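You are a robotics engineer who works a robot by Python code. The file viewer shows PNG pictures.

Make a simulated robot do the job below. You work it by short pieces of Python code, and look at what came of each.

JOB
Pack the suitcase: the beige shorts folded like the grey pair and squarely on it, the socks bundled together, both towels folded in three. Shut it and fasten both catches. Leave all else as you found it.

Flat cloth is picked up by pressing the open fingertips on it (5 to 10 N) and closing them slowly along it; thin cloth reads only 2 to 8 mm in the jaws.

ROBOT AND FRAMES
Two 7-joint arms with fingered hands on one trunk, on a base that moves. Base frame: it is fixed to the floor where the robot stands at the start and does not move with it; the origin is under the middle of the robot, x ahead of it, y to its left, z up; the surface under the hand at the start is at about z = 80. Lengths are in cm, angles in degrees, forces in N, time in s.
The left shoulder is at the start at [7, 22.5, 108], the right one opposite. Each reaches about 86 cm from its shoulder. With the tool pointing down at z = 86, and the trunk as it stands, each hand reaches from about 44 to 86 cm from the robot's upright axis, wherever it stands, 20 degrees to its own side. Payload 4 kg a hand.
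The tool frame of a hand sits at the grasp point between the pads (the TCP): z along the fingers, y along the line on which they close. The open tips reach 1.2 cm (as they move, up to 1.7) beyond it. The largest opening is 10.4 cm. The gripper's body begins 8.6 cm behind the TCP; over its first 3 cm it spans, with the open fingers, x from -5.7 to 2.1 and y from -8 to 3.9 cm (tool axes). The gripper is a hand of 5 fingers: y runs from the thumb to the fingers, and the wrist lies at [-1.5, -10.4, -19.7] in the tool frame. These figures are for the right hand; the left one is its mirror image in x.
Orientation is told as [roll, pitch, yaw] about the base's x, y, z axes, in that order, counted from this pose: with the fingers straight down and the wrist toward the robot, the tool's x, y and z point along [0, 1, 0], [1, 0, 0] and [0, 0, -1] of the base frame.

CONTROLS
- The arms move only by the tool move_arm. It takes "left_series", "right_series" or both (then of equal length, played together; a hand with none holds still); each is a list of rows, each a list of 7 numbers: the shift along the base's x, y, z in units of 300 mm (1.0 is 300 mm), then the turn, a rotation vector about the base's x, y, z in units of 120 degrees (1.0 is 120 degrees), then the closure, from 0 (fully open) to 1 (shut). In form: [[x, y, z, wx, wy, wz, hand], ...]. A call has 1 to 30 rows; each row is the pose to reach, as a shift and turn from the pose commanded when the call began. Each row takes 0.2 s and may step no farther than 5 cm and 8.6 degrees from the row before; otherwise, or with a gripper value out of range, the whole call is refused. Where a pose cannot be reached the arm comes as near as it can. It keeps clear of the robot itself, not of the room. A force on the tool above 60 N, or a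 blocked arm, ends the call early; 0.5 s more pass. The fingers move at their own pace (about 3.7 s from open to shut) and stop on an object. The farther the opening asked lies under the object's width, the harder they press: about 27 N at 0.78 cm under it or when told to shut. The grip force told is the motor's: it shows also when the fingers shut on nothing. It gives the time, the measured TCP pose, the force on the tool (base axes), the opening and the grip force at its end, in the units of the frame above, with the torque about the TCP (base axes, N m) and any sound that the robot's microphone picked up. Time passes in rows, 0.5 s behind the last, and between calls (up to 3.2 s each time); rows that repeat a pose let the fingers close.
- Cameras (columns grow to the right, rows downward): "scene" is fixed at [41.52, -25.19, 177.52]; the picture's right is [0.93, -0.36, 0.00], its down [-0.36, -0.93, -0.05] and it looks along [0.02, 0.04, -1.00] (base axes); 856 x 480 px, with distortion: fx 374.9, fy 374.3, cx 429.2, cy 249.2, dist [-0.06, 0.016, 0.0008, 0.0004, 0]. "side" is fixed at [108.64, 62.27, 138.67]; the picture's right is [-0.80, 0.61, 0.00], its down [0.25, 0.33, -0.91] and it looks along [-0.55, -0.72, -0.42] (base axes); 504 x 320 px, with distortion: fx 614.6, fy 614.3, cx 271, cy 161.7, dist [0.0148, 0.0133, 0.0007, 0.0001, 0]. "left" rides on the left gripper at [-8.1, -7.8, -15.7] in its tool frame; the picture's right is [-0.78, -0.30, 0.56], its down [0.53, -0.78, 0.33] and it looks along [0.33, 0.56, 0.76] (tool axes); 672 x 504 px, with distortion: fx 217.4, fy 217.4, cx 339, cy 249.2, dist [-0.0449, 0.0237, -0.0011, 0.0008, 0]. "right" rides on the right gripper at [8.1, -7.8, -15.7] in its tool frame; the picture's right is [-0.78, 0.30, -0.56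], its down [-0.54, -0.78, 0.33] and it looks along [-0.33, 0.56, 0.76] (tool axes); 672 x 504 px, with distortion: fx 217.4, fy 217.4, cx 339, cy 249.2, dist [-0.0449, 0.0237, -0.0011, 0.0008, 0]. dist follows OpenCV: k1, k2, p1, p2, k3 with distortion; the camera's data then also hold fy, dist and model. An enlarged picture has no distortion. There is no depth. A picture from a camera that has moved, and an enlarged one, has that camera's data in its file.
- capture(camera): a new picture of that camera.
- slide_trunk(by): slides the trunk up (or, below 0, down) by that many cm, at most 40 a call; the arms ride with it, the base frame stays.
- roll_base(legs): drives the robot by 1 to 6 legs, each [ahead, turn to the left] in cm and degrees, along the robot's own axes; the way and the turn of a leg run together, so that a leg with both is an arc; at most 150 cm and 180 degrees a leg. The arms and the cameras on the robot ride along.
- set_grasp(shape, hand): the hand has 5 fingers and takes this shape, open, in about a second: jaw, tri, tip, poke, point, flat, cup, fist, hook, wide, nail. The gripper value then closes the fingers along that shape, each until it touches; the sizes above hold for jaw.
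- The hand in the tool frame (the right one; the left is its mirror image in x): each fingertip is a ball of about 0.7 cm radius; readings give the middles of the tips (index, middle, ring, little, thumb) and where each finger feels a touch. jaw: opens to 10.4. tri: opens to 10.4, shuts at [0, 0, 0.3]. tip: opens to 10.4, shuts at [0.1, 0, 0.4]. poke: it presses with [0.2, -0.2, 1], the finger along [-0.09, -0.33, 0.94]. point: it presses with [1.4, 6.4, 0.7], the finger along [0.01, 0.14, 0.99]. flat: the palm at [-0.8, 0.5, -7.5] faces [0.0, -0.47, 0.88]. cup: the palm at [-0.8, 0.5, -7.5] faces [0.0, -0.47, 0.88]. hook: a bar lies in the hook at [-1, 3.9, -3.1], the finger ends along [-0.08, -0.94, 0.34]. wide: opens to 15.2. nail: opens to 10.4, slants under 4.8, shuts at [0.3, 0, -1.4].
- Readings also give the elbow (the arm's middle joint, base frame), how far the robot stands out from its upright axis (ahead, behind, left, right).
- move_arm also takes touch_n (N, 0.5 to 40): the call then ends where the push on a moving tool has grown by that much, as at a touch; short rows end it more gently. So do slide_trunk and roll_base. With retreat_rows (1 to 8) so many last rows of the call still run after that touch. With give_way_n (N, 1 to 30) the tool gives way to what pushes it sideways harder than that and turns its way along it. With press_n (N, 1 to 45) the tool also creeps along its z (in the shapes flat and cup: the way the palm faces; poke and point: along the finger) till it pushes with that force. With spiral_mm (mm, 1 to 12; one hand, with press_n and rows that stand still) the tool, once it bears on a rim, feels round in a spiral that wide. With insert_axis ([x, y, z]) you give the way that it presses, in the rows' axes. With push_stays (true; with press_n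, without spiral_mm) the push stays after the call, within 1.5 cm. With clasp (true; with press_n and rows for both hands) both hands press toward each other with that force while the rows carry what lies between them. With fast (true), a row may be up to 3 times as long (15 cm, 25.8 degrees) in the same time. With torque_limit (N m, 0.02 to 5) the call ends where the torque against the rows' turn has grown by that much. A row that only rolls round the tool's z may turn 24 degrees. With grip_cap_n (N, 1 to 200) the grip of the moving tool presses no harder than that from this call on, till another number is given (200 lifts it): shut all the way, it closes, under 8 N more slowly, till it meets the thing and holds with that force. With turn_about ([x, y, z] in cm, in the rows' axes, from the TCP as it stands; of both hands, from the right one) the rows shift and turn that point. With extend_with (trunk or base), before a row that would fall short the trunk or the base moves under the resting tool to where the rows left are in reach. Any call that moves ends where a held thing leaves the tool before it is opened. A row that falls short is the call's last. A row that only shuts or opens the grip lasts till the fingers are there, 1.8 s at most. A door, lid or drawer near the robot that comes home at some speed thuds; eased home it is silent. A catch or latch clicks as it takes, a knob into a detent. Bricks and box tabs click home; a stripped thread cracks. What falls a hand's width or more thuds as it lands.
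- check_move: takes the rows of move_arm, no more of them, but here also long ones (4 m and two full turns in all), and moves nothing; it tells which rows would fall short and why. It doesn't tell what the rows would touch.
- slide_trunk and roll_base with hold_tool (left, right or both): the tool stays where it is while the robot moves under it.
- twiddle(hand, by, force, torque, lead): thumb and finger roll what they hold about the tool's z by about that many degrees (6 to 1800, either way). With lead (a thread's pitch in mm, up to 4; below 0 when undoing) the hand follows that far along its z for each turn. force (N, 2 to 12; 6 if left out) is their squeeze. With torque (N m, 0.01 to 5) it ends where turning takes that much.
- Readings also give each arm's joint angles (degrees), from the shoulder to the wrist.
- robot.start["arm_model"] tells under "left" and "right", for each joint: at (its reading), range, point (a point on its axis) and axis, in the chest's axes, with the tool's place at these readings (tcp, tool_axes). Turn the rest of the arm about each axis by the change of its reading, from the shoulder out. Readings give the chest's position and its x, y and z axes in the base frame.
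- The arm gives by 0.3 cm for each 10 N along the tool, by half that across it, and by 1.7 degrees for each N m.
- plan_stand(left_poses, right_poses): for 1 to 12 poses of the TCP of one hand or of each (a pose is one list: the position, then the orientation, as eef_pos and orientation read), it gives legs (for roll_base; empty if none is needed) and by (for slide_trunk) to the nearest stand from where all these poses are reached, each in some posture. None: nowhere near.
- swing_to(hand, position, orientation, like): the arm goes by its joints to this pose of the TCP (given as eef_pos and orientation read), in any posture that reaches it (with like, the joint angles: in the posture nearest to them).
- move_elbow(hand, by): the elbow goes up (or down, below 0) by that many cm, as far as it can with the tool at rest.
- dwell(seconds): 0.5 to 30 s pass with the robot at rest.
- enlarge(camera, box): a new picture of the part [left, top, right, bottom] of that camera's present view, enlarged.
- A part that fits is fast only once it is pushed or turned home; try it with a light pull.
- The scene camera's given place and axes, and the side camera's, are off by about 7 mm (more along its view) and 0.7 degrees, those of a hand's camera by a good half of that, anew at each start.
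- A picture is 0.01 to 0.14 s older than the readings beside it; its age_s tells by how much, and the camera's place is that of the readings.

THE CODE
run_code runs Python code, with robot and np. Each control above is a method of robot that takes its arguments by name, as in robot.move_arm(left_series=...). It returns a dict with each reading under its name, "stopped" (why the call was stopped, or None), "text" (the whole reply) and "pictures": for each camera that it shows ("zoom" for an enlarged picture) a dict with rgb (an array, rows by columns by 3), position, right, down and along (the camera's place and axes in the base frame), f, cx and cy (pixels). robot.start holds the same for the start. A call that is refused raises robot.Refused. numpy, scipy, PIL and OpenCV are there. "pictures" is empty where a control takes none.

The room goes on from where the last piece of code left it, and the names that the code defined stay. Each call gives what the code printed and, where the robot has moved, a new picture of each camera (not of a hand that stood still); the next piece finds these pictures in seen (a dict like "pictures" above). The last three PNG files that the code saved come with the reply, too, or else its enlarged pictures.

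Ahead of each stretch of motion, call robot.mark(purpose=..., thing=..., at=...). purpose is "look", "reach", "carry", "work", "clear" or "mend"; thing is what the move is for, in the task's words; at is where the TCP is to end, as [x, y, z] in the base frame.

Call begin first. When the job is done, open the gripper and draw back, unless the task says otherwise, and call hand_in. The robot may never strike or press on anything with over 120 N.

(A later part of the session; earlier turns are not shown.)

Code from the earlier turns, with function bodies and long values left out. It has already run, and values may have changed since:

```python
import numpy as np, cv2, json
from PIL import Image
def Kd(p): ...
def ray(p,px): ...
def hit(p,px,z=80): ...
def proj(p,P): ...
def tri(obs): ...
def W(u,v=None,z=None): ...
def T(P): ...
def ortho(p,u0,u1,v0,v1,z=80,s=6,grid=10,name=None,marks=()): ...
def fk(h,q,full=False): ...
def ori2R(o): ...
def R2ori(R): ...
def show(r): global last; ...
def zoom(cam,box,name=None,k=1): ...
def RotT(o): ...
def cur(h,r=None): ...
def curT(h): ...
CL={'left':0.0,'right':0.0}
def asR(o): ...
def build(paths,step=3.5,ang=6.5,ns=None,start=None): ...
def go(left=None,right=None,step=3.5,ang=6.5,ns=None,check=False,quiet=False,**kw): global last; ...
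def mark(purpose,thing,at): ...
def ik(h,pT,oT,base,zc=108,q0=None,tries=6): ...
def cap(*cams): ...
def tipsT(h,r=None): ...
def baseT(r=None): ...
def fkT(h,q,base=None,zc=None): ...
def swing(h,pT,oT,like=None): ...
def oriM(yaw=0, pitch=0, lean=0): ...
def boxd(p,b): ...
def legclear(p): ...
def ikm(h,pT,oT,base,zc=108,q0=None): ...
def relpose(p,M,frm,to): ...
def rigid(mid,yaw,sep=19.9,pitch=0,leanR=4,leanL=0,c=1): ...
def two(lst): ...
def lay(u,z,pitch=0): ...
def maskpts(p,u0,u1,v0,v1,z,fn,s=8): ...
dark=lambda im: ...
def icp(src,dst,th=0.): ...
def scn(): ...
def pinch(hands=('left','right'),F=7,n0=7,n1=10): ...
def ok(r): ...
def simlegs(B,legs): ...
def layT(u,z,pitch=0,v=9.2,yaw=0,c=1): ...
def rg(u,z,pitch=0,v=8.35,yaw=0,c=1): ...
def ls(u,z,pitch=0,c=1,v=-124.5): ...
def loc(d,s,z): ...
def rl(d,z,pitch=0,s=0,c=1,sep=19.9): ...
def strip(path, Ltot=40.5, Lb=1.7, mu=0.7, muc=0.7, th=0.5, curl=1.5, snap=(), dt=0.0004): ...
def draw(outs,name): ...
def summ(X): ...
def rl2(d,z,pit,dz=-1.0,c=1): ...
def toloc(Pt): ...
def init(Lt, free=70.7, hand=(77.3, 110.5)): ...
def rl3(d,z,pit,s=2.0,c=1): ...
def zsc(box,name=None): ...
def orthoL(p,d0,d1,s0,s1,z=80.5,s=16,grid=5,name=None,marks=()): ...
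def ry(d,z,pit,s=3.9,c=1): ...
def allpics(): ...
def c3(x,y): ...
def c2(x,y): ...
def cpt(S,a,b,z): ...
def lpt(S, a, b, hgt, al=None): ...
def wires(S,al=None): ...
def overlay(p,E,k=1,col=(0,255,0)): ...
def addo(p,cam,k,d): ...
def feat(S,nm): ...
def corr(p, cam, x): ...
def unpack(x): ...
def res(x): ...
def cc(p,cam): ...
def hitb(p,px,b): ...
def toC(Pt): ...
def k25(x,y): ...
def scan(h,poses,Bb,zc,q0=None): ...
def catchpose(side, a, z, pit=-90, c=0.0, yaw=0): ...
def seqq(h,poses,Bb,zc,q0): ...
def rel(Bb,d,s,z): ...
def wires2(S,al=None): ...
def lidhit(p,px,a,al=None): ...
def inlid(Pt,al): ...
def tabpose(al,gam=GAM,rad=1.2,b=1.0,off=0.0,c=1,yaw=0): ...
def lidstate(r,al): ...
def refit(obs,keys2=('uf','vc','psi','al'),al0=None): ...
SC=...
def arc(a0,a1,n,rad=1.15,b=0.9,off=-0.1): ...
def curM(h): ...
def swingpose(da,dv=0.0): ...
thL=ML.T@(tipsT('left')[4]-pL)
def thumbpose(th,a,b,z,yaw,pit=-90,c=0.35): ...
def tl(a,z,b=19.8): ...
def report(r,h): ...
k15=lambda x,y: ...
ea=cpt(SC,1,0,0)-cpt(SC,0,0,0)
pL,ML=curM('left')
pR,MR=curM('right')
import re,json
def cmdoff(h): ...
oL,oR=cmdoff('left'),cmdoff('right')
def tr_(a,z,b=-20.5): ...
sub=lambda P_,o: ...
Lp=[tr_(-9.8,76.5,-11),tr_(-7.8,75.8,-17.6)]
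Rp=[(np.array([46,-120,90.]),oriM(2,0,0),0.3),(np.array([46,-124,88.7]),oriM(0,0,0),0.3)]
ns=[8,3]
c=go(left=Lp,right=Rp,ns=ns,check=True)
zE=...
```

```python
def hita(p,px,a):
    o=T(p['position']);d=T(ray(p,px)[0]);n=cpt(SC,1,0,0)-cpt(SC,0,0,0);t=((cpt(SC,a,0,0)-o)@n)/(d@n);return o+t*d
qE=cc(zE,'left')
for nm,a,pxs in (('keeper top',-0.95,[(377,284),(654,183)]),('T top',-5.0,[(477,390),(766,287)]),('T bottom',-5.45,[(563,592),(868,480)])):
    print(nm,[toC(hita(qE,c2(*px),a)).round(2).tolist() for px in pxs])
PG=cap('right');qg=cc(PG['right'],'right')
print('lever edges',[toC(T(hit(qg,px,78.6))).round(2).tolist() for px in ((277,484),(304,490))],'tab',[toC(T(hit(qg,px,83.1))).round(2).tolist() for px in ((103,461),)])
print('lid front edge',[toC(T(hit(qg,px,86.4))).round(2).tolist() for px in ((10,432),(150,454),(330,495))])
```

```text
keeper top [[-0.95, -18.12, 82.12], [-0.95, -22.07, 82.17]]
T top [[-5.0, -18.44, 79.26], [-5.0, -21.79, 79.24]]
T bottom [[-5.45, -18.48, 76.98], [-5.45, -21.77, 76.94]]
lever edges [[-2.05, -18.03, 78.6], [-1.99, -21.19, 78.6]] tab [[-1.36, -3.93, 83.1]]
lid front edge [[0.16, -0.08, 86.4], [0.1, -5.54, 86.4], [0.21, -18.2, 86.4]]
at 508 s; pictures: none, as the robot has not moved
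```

```python
pth=[tr_(-3.7,75.7),tr_(-3.3,77),tr_(-3.3,79.0),tr_(-3.05,80.1),tr_(-2.5,80.9),tr_(-1.9,81.15),tr_(-0.4,81.3)];ns=[4,2,3,2,2,2,8]
c=go(left=pth,ns=ns,check=True)
if 'every row' in c['text']:
    mark('work','suitcase lid, hold it down',(46,-124,87.8))
    ok(go(right=[(None,None,None)],ns=[8],press_n=35,push_stays=True))
    mark('work','right catch, fasten it',tr_(-2,81.2)[0])
    r=go(left=pth,ns=ns,touch_n=32);report(r,'left')
    zH=zoom('left',[325,305,410,410],'a2.png',k=1.5)
```

```text
23 rows: every row is in reach
left fingertips at the last pose, as now bent (base frame): [[-16.9, -136.2, 89.5], [-15.4, -135.2, 89.5], [-14.3, -134.0, 89.6], [-13.9, -132.1, 89.7], [-16.8, -135.3, 81.2]]
t=509.7 stop=None
 left T=[  23.9 -129.5   80.2] oriT=[  1.3 -86.3 -35.2] F=[-2.6 -1.5 -0.1] gap=6.72 grip=0.1 q=[26.3, 2.0, -102.8, 58.7, -107.4, -83.6, 139.9]
 right T=[  46.1 -124.1   87.7] oriT=[ 0.2 -0.6  0.2] F=[ 0.5 -4.4 34.7] gap=7.04 grip=0.1 q=[56.5, 25.4, -64.3, 88.9, 29.4, -75.5, 55.5]
 base T=[ -16.5 -114. ] head=-0.5 chest z=119.99
 >> right joints allow a turn about the tool's z of: [110.0, -120.0] | stops so far: 2
t=516.5 stop=None
 left T=[  30.3 -132.9   85.5] oriT=[ -9.9 -84.6 -25.2] F=[-19.7   0.9   0.2] gap=6.76 grip=0.1 q=[30.2, 0.7, -91.9, 62.4, -108.3, -69.6, 140.5]
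 right T=[  46.1 -124.1   87.8] oriT=[ 0.4 -0.5  0.5] F=[ 3.1 -4.5 32.1] gap=7.16 grip=0.0 q=[56.5, 25.4, -64.1, 88.4, 29.9, -75.1, 54.9]
 base T=[ -16.5 -114. ] head=-0.5 chest z=119.98
 >> left joints allow a turn about the tool's z of: [140.0, -30.0] | heard: click | stops so far: 2
[-1.87, -20.97, 81.07] ['left_wrist_torque: [0.58, 1.02, 0.16]', 'left_touch: [-, -, -, -, [0.17, -4.8, 1.12]]', 'heard: click']
at 517 s; pictures: scene, right, left, side, a2.png
```

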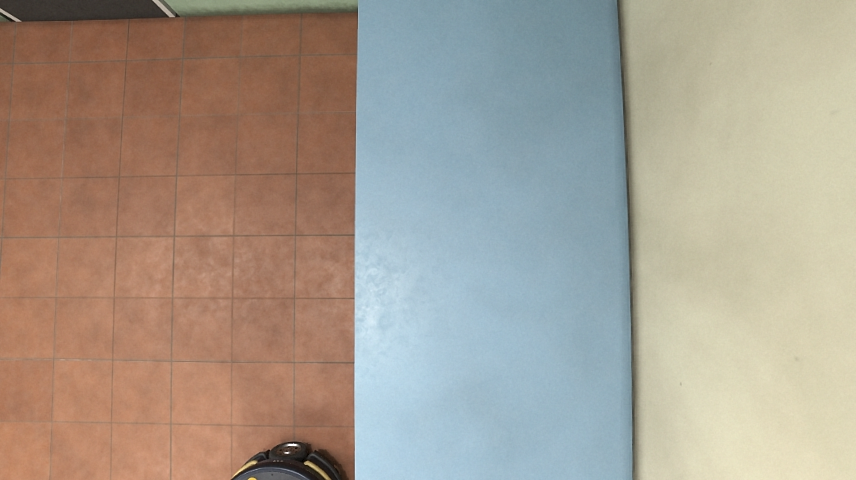

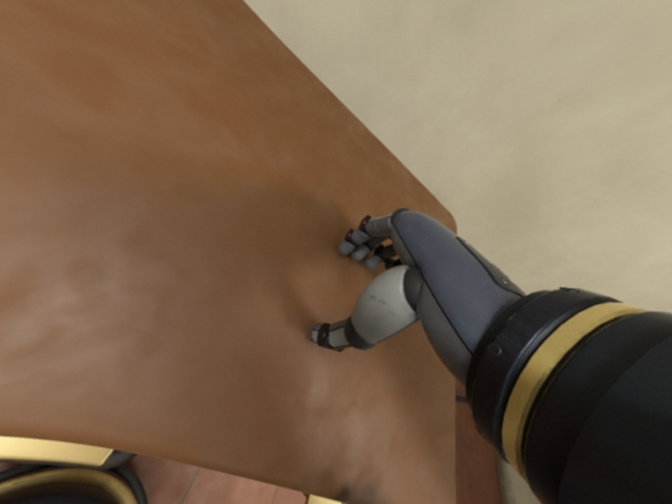

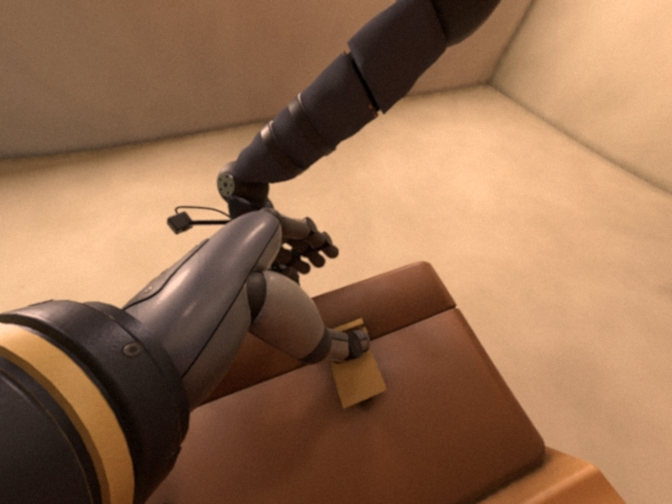

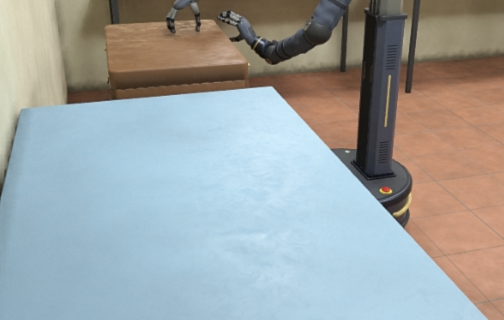

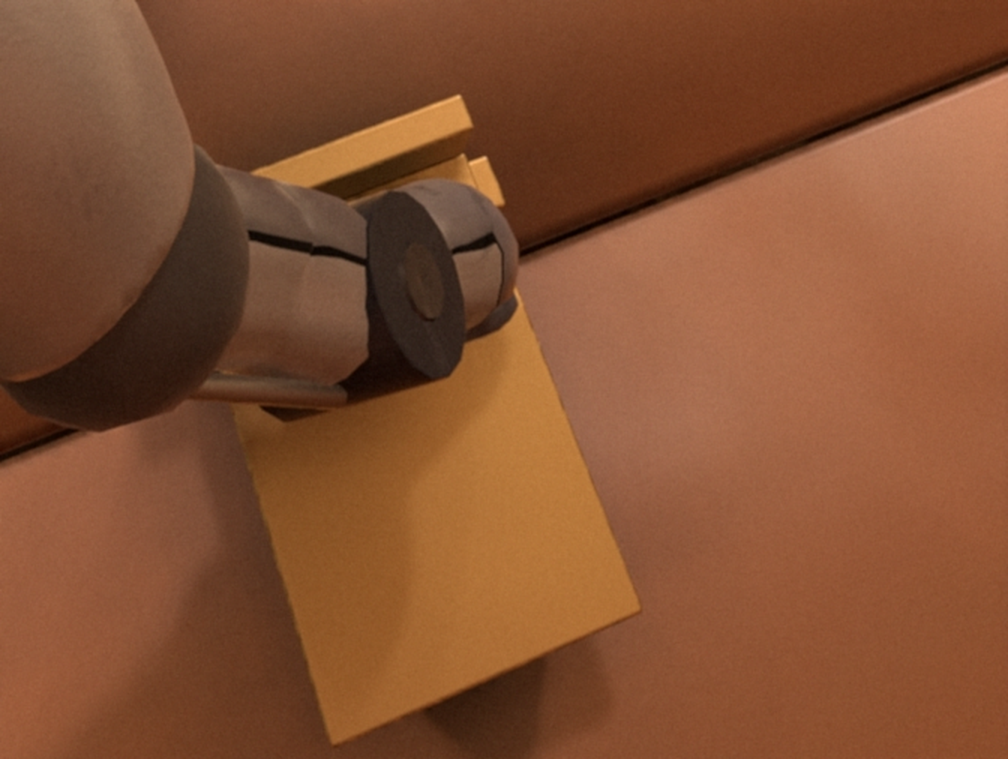

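```python
pL,ML=curM('left');pR,MR=curM('right');oL,oR=cmdoff('left'),cmdoff('right');print(oL.round(2),oR.round(2))
Lp=[(pL-oL-3.0*ea-[0,0,0.2],ML,0.35),(pL-oL-8*ea+[0,4,0],ML,0.25),(np.array([18,-106,86.])-oL,oriM(-22,-84,0),0.0)]
Rp=[(pR-oR*0.25,MR,0.22),(pR-oR+[0,0,5],MR,0.12),(np.array([40,-126,104.])-oR,oriM(0,4,0),0.0)]
ns=[4,3,8]
c=go(left=Lp,right=Rp,ns=ns,check=True)
if 'every row' in c['text']:
    mark('clear','suitcase',(18,-106,86))
    r=go(left=Lp,right=Rp,ns=ns)
```

```text
[ 1.35  0.21 -0.15] [-0.19  0.04 -2.4 ]
15 rows: every row is in reach
left fingertips at the last pose, as now bent (base frame): [[-19.9, -106.6, 90.0], [-18.7, -105.3, 90.0], [-17.9, -103.9, 90.2], [-17.9, -102.0, 90.3], [-20.3, -105.8, 81.6]]
right fingertips at the last pose, as now bent (base frame): [[-2.2, -133.0, 103.3], [-2.5, -134.7, 103.3], [-3.3, -136.2, 103.7], [-3.5, -137.7, 105.0], [-10.4, -130.4, 104.1]]
t=520.7 stop=None
 left T=[  18. -106.   86.] oriT=[ 10.  -84.9 -31.3] F=[-2.5 -1.5  0.4] gap=9.84 grip=0.2 q=[14.6, 41.5, -94.3, 101.0, -116.0, -87.7, 127.6]
 right T=[  40.1 -125.9  104. ] oriT=[-0.5  4.6 -0.7] F=[ 1.6 -1.7 -0.1] gap=10.08 grip=0.1 q=[69.0, 29.2, -54.5, 105.1, 46.5, -102.4, 56.0]
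 base T=[ -16.5 -114. ] head=-0.5 chest z=119.98
 >> left joints allow a turn about the tool's z of: [100.0, -70.0] | right joints allow a turn about the tool's z of: [140.0, -150.0] | stops so far: 2
at 521 s; pictures: scene, right, left, side
```

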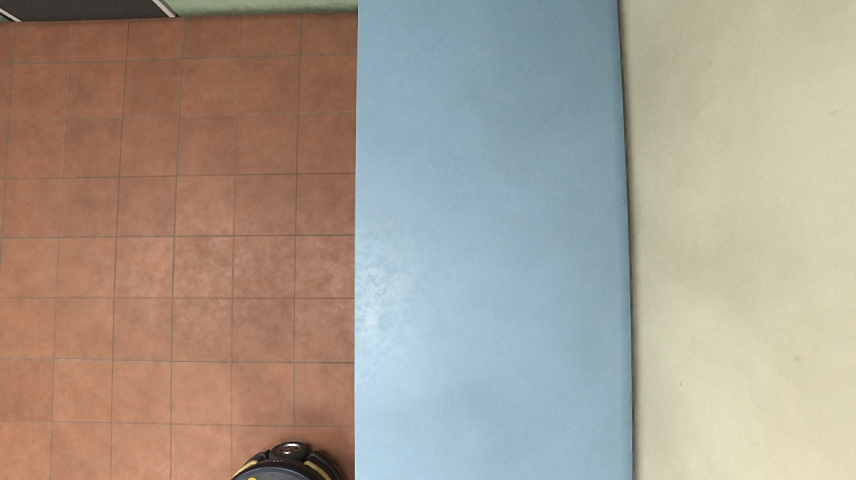

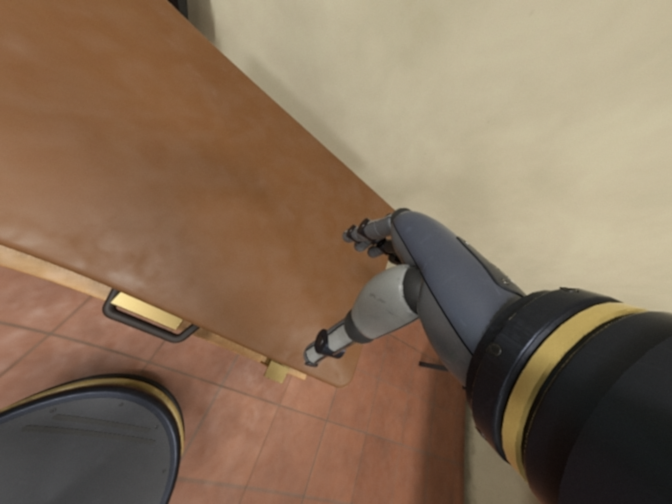

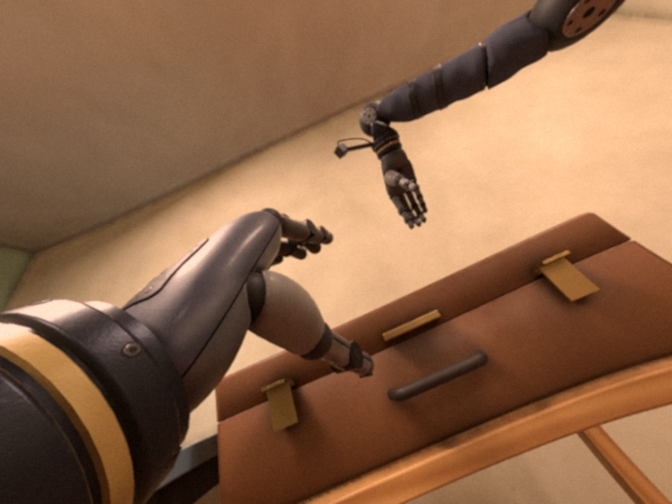

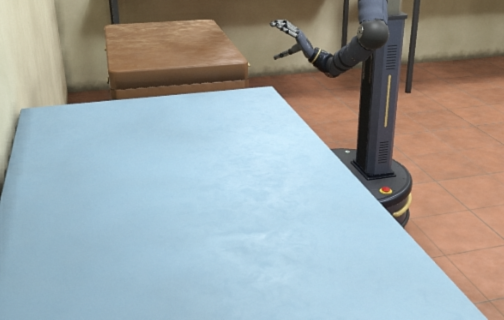

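```python
za=zoom('left',[250,360,320,440]);zb=zoom('left',[525,235,615,315]);zc_=zoom('side',[90,5,270,110],'a2.png',k=2.5);zd=zoom('right',[245,340,315,395])
Image.fromarray(np.hstack([za['rgb'],zb['rgb']])).save('a1.png');Image.fromarray(zd['rgb']).save('a3.png')
```

```text
at 521 s; pictures: a2.png, a1.png, a3.png
```

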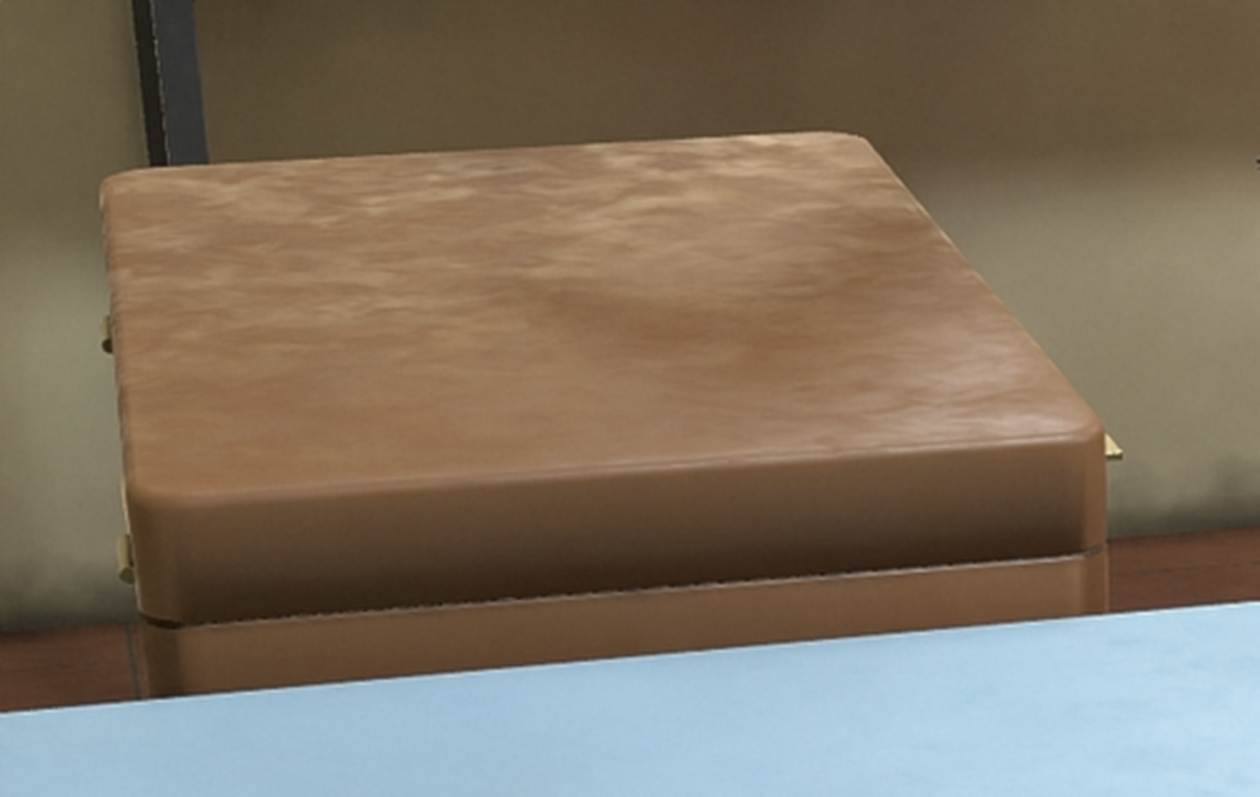

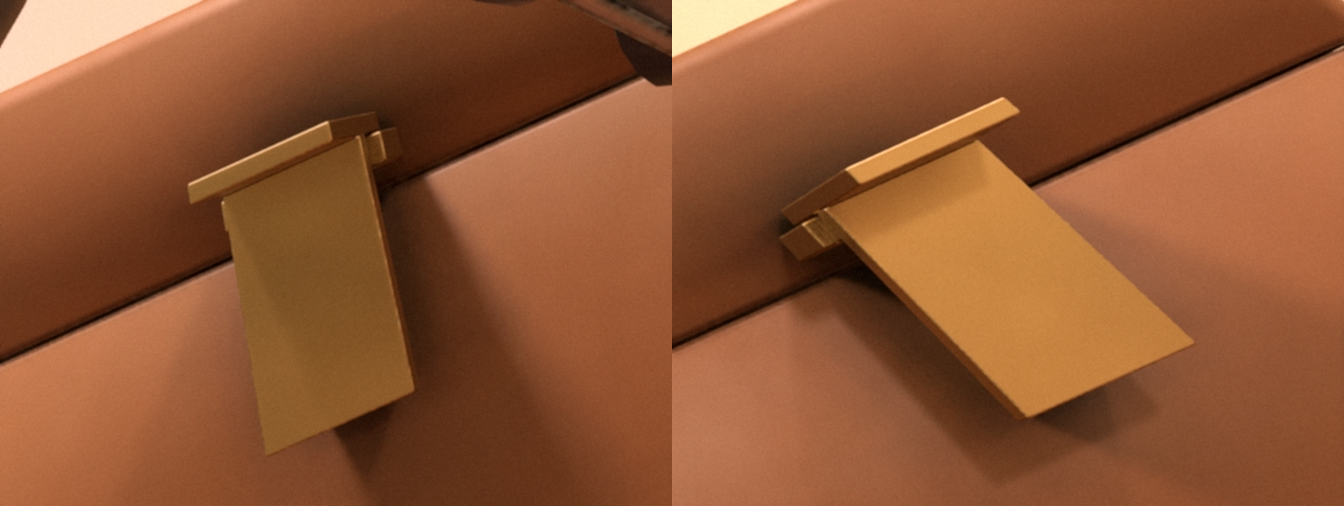

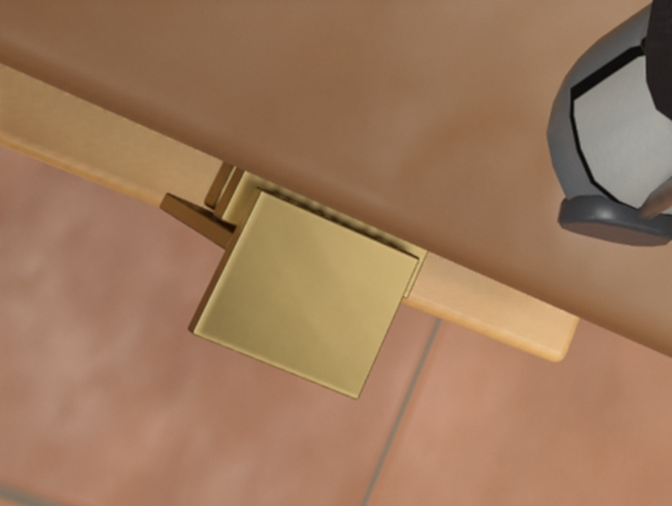

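Request:
hand_in()

```text
Handed in.
```

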